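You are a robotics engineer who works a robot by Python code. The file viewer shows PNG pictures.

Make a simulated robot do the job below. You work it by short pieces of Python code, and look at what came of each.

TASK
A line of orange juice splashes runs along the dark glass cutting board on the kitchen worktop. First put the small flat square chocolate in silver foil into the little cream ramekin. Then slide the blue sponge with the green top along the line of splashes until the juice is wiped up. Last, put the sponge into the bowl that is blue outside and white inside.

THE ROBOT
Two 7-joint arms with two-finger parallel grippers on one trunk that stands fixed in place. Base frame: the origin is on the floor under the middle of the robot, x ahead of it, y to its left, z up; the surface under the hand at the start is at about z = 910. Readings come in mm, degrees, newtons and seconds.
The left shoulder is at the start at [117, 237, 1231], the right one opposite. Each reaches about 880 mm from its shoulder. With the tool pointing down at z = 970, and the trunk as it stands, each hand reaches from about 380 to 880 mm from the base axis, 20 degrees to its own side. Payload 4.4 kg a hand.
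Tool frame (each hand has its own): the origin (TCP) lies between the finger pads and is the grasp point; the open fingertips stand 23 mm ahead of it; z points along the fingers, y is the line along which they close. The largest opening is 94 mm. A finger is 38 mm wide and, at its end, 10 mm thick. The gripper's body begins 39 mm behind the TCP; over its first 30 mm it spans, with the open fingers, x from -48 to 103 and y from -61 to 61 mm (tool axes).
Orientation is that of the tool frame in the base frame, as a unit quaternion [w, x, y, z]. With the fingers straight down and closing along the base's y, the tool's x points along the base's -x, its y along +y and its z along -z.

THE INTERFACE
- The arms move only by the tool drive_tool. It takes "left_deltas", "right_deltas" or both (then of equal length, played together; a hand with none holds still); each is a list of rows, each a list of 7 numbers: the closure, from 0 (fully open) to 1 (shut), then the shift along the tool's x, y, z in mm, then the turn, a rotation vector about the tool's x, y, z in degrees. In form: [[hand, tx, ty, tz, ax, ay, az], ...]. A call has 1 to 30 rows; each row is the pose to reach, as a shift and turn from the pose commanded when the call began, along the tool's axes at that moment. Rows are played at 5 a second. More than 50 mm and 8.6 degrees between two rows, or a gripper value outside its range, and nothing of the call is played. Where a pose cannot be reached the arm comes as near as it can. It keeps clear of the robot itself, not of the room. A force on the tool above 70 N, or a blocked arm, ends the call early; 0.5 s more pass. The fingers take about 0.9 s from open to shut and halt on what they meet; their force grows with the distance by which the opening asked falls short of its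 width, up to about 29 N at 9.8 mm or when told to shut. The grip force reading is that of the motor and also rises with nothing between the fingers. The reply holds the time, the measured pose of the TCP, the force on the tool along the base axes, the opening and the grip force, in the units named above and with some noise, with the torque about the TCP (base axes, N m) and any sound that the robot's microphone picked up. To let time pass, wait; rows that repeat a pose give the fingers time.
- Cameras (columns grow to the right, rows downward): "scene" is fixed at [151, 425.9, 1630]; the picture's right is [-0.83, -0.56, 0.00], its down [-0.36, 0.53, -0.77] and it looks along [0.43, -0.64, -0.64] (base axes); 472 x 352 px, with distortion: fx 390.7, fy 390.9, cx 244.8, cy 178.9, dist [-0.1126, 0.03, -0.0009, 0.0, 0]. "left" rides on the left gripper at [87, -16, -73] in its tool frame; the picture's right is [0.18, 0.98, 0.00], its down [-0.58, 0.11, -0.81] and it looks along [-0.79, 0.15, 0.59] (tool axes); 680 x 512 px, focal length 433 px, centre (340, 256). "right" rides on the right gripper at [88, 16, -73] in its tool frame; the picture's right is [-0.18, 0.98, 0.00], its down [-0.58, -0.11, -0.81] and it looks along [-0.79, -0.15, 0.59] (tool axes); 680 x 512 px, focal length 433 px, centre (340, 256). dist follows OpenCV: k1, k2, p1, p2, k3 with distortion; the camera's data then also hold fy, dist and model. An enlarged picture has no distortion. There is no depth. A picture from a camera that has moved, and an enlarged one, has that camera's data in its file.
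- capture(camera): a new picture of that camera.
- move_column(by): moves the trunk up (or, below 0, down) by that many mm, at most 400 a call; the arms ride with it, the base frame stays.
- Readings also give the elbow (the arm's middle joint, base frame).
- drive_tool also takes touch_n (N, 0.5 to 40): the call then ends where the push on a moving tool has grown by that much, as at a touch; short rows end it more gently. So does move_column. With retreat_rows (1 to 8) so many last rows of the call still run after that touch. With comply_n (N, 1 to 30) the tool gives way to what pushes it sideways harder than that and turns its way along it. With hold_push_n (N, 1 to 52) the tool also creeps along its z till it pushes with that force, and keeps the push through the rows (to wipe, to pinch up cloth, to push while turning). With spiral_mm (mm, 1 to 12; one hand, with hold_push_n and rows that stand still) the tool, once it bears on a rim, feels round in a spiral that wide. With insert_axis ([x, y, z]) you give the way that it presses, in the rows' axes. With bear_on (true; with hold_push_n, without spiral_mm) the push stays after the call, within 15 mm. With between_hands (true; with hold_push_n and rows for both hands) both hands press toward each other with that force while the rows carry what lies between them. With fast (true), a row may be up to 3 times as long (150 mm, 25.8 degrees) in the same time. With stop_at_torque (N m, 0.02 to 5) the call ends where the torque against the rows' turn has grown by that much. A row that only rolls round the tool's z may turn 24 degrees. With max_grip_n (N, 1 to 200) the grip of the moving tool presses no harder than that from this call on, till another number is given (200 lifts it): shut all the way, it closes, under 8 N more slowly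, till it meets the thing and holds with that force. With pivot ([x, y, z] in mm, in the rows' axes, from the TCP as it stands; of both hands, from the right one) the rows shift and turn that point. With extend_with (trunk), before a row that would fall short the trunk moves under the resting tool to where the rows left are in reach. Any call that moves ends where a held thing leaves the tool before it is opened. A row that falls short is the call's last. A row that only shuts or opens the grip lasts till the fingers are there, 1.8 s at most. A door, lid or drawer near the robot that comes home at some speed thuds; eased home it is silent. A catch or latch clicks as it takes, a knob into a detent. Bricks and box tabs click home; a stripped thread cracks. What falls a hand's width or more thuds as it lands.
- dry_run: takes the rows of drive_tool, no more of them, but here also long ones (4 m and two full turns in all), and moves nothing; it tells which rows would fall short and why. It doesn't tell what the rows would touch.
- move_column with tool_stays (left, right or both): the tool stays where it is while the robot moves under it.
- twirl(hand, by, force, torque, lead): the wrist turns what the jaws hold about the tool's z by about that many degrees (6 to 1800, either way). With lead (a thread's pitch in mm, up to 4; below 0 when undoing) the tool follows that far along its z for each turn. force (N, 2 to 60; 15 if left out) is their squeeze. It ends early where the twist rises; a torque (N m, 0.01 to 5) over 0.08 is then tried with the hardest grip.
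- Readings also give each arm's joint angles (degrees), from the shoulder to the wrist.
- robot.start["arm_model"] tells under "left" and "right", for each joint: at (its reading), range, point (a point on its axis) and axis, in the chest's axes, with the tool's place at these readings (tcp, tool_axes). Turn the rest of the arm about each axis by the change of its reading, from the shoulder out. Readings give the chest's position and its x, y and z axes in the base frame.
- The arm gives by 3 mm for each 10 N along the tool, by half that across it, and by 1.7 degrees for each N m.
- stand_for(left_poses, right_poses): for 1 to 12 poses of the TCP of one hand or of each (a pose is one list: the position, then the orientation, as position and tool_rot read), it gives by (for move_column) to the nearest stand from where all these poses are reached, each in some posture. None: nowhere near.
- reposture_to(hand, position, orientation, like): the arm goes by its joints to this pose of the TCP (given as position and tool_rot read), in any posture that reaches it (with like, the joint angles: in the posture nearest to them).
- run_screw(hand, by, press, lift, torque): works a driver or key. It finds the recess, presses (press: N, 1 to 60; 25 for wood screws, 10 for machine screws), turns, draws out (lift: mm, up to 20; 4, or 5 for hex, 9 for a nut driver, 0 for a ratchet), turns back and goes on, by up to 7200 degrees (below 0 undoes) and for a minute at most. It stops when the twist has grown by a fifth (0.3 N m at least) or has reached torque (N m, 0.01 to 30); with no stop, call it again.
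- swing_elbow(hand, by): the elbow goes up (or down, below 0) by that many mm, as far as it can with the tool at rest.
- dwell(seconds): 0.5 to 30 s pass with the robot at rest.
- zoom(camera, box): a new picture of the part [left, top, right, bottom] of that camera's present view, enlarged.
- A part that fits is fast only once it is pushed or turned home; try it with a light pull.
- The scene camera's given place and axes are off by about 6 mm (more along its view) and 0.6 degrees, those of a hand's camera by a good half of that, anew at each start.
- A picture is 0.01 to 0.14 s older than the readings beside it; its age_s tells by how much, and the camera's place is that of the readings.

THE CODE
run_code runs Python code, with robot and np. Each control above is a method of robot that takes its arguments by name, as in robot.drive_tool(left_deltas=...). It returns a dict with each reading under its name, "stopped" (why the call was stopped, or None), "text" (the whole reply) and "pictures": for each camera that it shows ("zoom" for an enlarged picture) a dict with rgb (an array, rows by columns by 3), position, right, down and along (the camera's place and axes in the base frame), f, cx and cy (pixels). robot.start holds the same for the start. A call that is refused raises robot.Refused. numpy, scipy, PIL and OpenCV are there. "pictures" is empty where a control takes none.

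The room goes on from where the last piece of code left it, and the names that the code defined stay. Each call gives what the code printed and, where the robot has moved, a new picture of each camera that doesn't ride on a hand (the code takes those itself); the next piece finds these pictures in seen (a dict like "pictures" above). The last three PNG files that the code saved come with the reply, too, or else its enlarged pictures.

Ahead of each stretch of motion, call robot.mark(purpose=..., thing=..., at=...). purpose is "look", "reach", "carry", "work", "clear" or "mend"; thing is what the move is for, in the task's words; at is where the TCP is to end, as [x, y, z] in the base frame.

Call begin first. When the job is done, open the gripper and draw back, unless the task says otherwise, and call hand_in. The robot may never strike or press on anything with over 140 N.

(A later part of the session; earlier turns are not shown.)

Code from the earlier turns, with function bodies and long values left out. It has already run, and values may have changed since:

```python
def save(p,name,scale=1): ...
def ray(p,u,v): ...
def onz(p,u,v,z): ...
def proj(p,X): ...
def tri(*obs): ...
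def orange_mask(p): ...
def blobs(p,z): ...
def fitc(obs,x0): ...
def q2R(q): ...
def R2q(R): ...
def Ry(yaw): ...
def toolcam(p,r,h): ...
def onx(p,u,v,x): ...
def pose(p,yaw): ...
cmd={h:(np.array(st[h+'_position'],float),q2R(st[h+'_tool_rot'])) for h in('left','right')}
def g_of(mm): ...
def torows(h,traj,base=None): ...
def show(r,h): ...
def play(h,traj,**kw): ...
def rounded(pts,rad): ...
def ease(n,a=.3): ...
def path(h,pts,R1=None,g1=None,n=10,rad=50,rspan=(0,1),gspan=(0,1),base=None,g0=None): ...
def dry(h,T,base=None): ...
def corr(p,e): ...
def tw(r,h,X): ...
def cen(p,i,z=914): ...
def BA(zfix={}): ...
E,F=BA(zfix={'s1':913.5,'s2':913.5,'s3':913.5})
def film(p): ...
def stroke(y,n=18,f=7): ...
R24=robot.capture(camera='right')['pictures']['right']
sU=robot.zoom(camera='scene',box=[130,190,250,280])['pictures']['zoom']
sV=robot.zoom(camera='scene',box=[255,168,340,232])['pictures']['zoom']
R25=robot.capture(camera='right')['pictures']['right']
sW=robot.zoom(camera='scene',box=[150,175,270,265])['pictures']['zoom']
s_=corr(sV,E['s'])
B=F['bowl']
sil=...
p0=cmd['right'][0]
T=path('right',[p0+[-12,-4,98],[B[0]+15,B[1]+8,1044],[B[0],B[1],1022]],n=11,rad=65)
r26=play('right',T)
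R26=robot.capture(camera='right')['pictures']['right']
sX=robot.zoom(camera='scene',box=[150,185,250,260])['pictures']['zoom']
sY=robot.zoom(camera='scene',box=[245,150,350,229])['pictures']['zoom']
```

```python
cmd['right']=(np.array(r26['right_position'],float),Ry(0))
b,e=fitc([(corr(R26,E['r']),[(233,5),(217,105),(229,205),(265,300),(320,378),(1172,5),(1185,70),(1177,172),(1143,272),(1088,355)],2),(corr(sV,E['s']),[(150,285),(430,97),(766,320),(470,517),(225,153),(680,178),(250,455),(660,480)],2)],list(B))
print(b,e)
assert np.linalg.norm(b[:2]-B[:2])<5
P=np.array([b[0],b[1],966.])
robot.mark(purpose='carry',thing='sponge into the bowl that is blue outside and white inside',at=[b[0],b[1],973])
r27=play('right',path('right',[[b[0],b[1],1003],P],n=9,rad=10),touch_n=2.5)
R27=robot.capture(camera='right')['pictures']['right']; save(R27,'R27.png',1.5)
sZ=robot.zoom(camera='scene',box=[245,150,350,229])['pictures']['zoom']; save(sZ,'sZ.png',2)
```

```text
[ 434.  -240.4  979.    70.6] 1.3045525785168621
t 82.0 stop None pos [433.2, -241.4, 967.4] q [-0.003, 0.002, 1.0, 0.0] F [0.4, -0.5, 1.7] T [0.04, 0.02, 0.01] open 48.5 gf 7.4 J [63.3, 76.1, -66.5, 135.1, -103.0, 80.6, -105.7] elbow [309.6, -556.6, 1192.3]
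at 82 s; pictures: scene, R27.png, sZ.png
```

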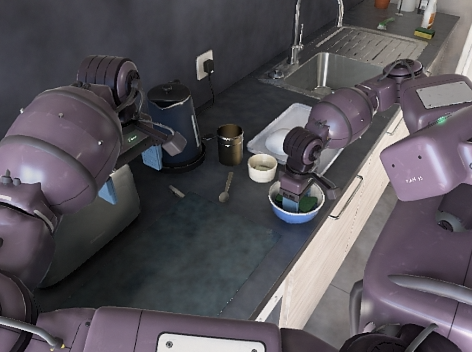

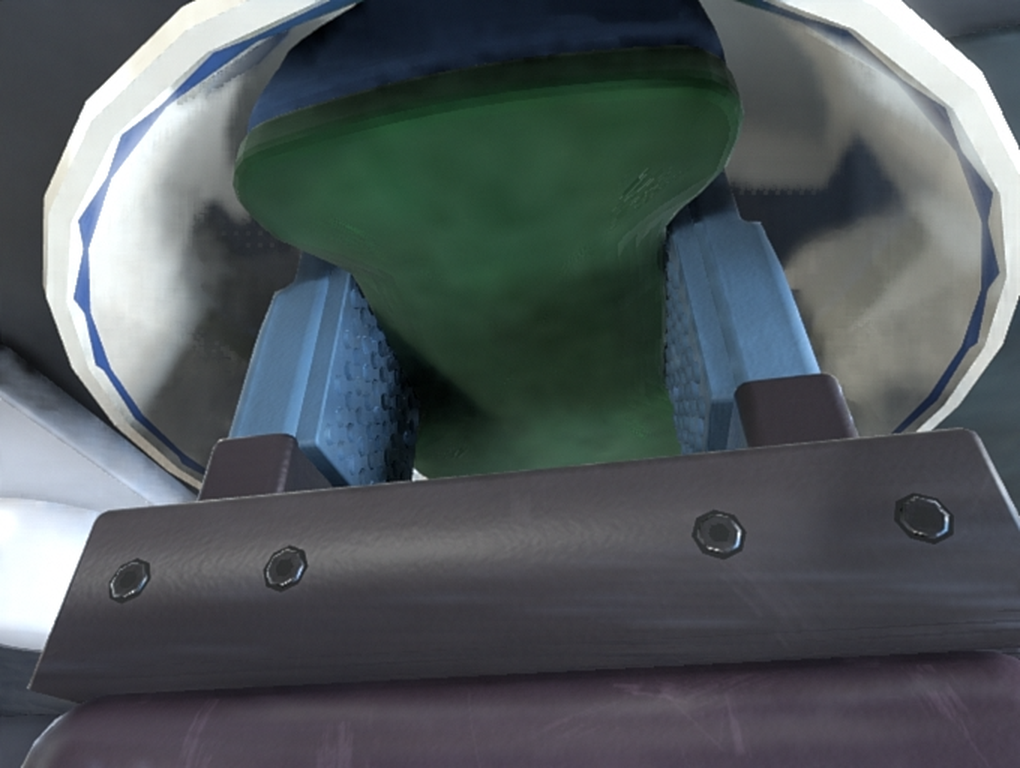

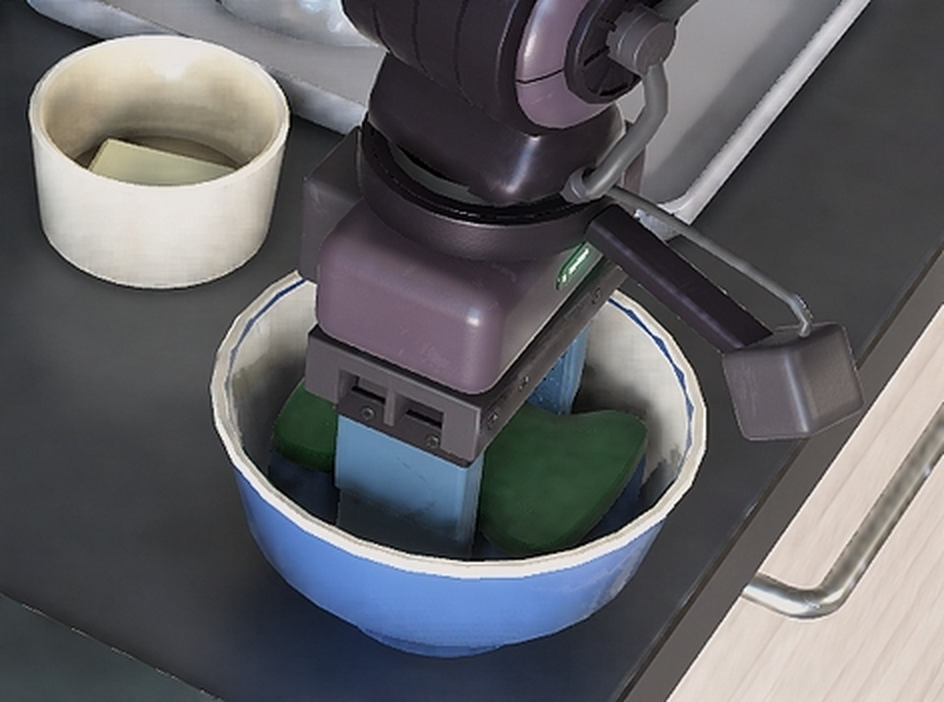

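```python
p0=cmd['right'][0]
robot.mark(purpose='clear',thing='sponge in the bowl',at=[p0[0],p0[1],1090])
r28=play('right',[(p0+[.5,.7,0],Ry(0),g_of(72))]*4)
R28=robot.capture(camera='right')['pictures']['right']; save(R28,'R28.png',1.5)
sZ=robot.zoom(camera='scene',box=[245,150,350,229])['pictures']['zoom']; save(sZ,'sZ2.png',2)
```

```text
t 83.3 stop None pos [433.5, -239.7, 966.8] q [-0.003, 0.002, 1.0, 0.0] F [0.4, -0.3, 0.1] T [0.03, -0.02, 0.0] open 72.3 gf 0.1 J [63.3, 75.9, -66.5, 135.1, -103.0, 80.7, -105.6] elbow [311.2, -558.5, 1188.6]
at 83 s; pictures: scene, R28.png, sZ2.png
```

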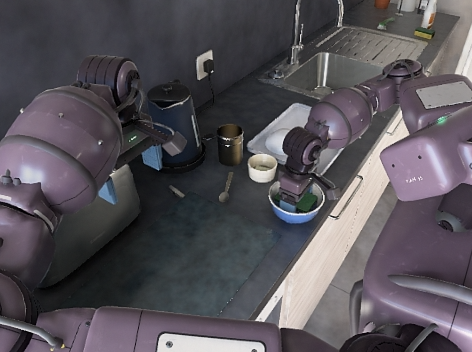

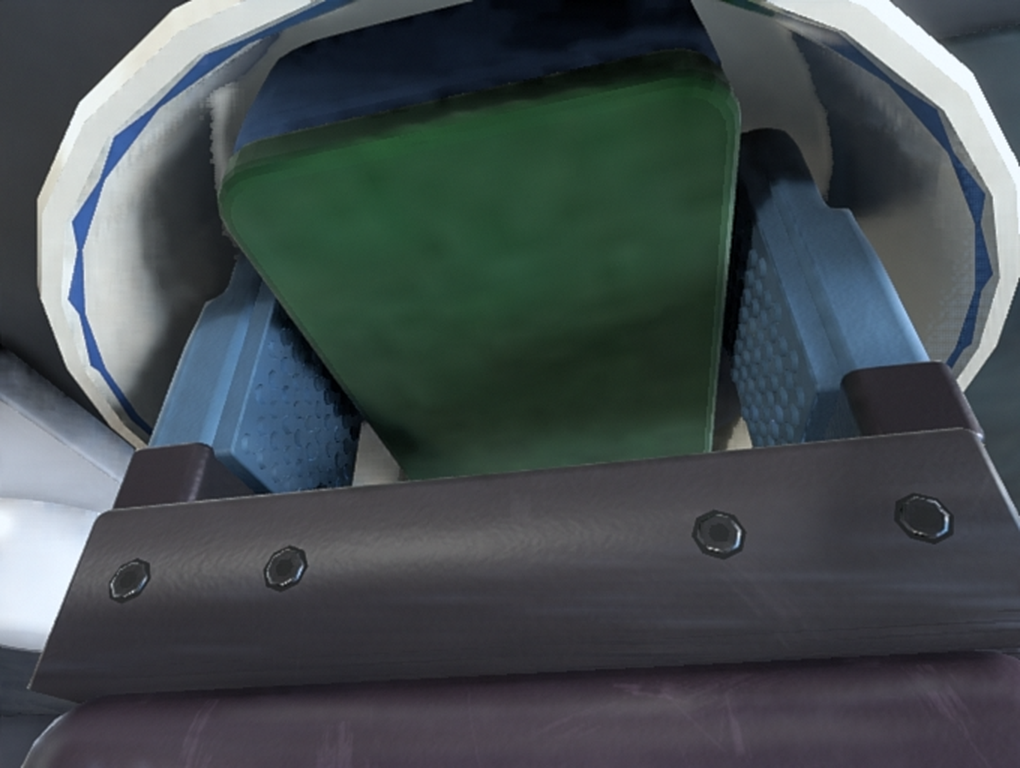

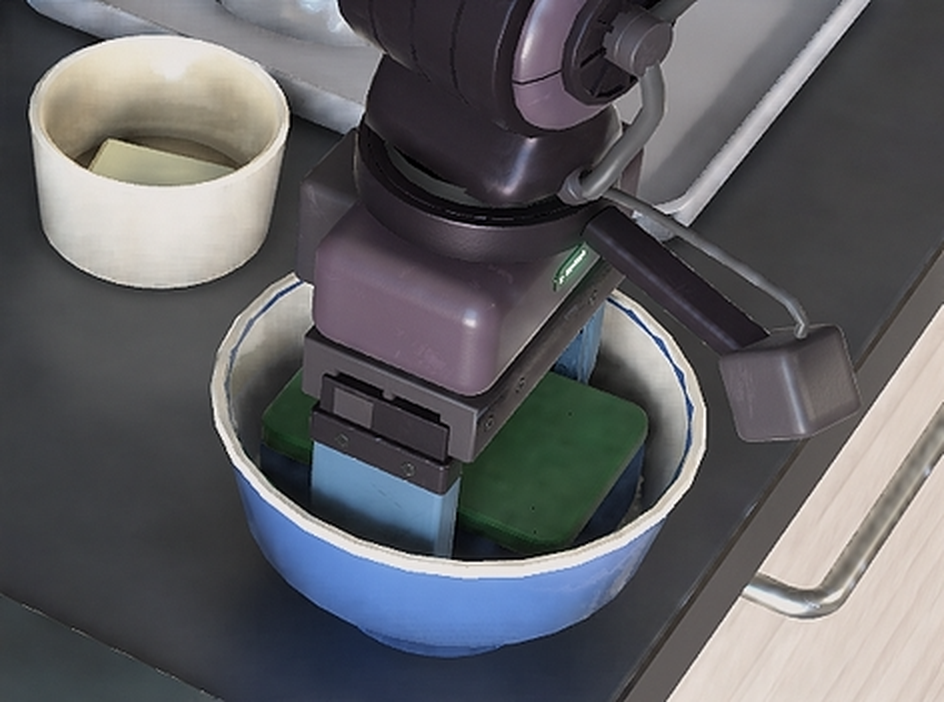

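```python
p0=cmd['right'][0]; Pe=np.array([428,-262,1130.])
robot.mark(purpose='clear',thing='sponge in the bowl',at=Pe.tolist())
r29=play('right',path('right',[p0+[0,0,105],Pe],g1=0.,n=8,rad=40,gspan=(.55,.95)))
f1=robot.zoom(camera='scene',box=[225,145,335,228])['pictures']['zoom']; save(f1,'f1.png',2)
f2=robot.zoom(camera='scene',box=[140,130,340,330])['pictures']['zoom']; save(f2,'f2.png',2)
```

```text
t 85.4 stop None pos [427.8, -262.2, 1130.8] q [-0.002, 0.002, 1.0, 0.001] F [0.0, -0.4, 1.0] T [0.01, -0.02, 0.02] open 93.8 gf 0.0 J [77.4, 87.9, -54.0, 137.3, -76.7, 89.8, -110.9] elbow [275.5, -571.4, 1286.8]
at 85 s; pictures: scene, f1.png, f2.png
```

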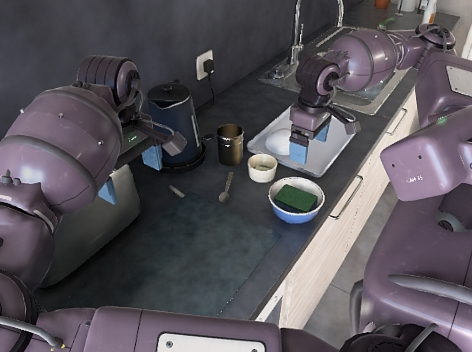

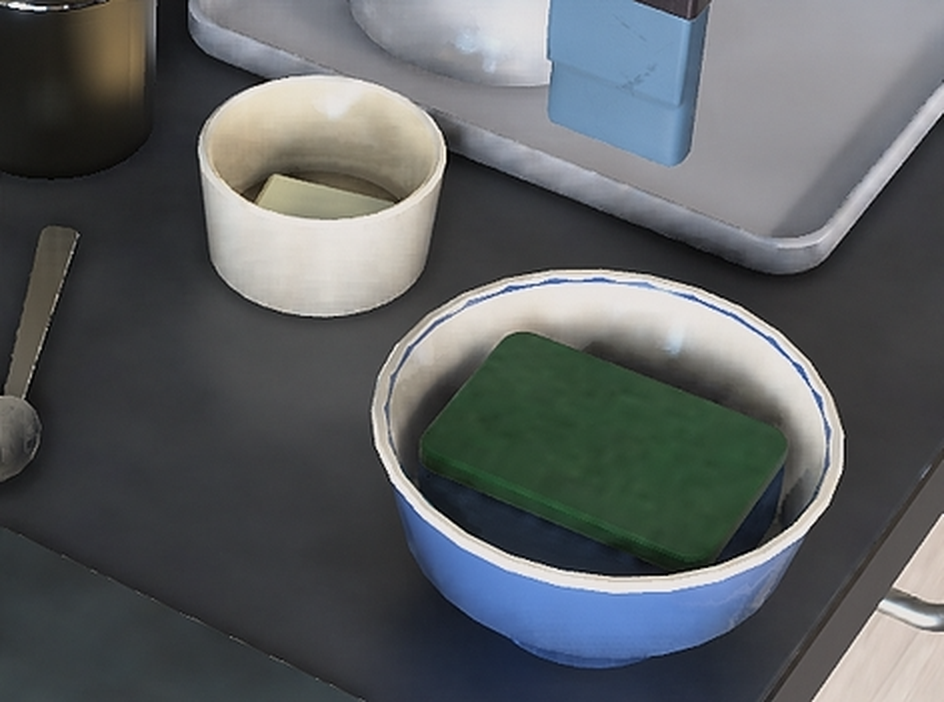

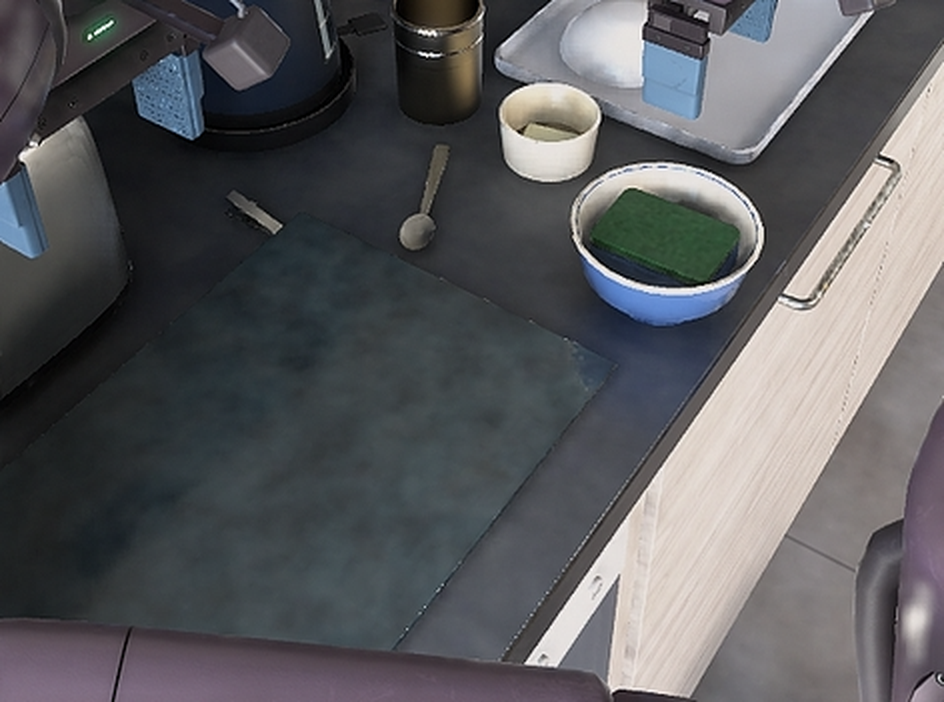

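Request:
hand_in()

```text
Handed in.
```

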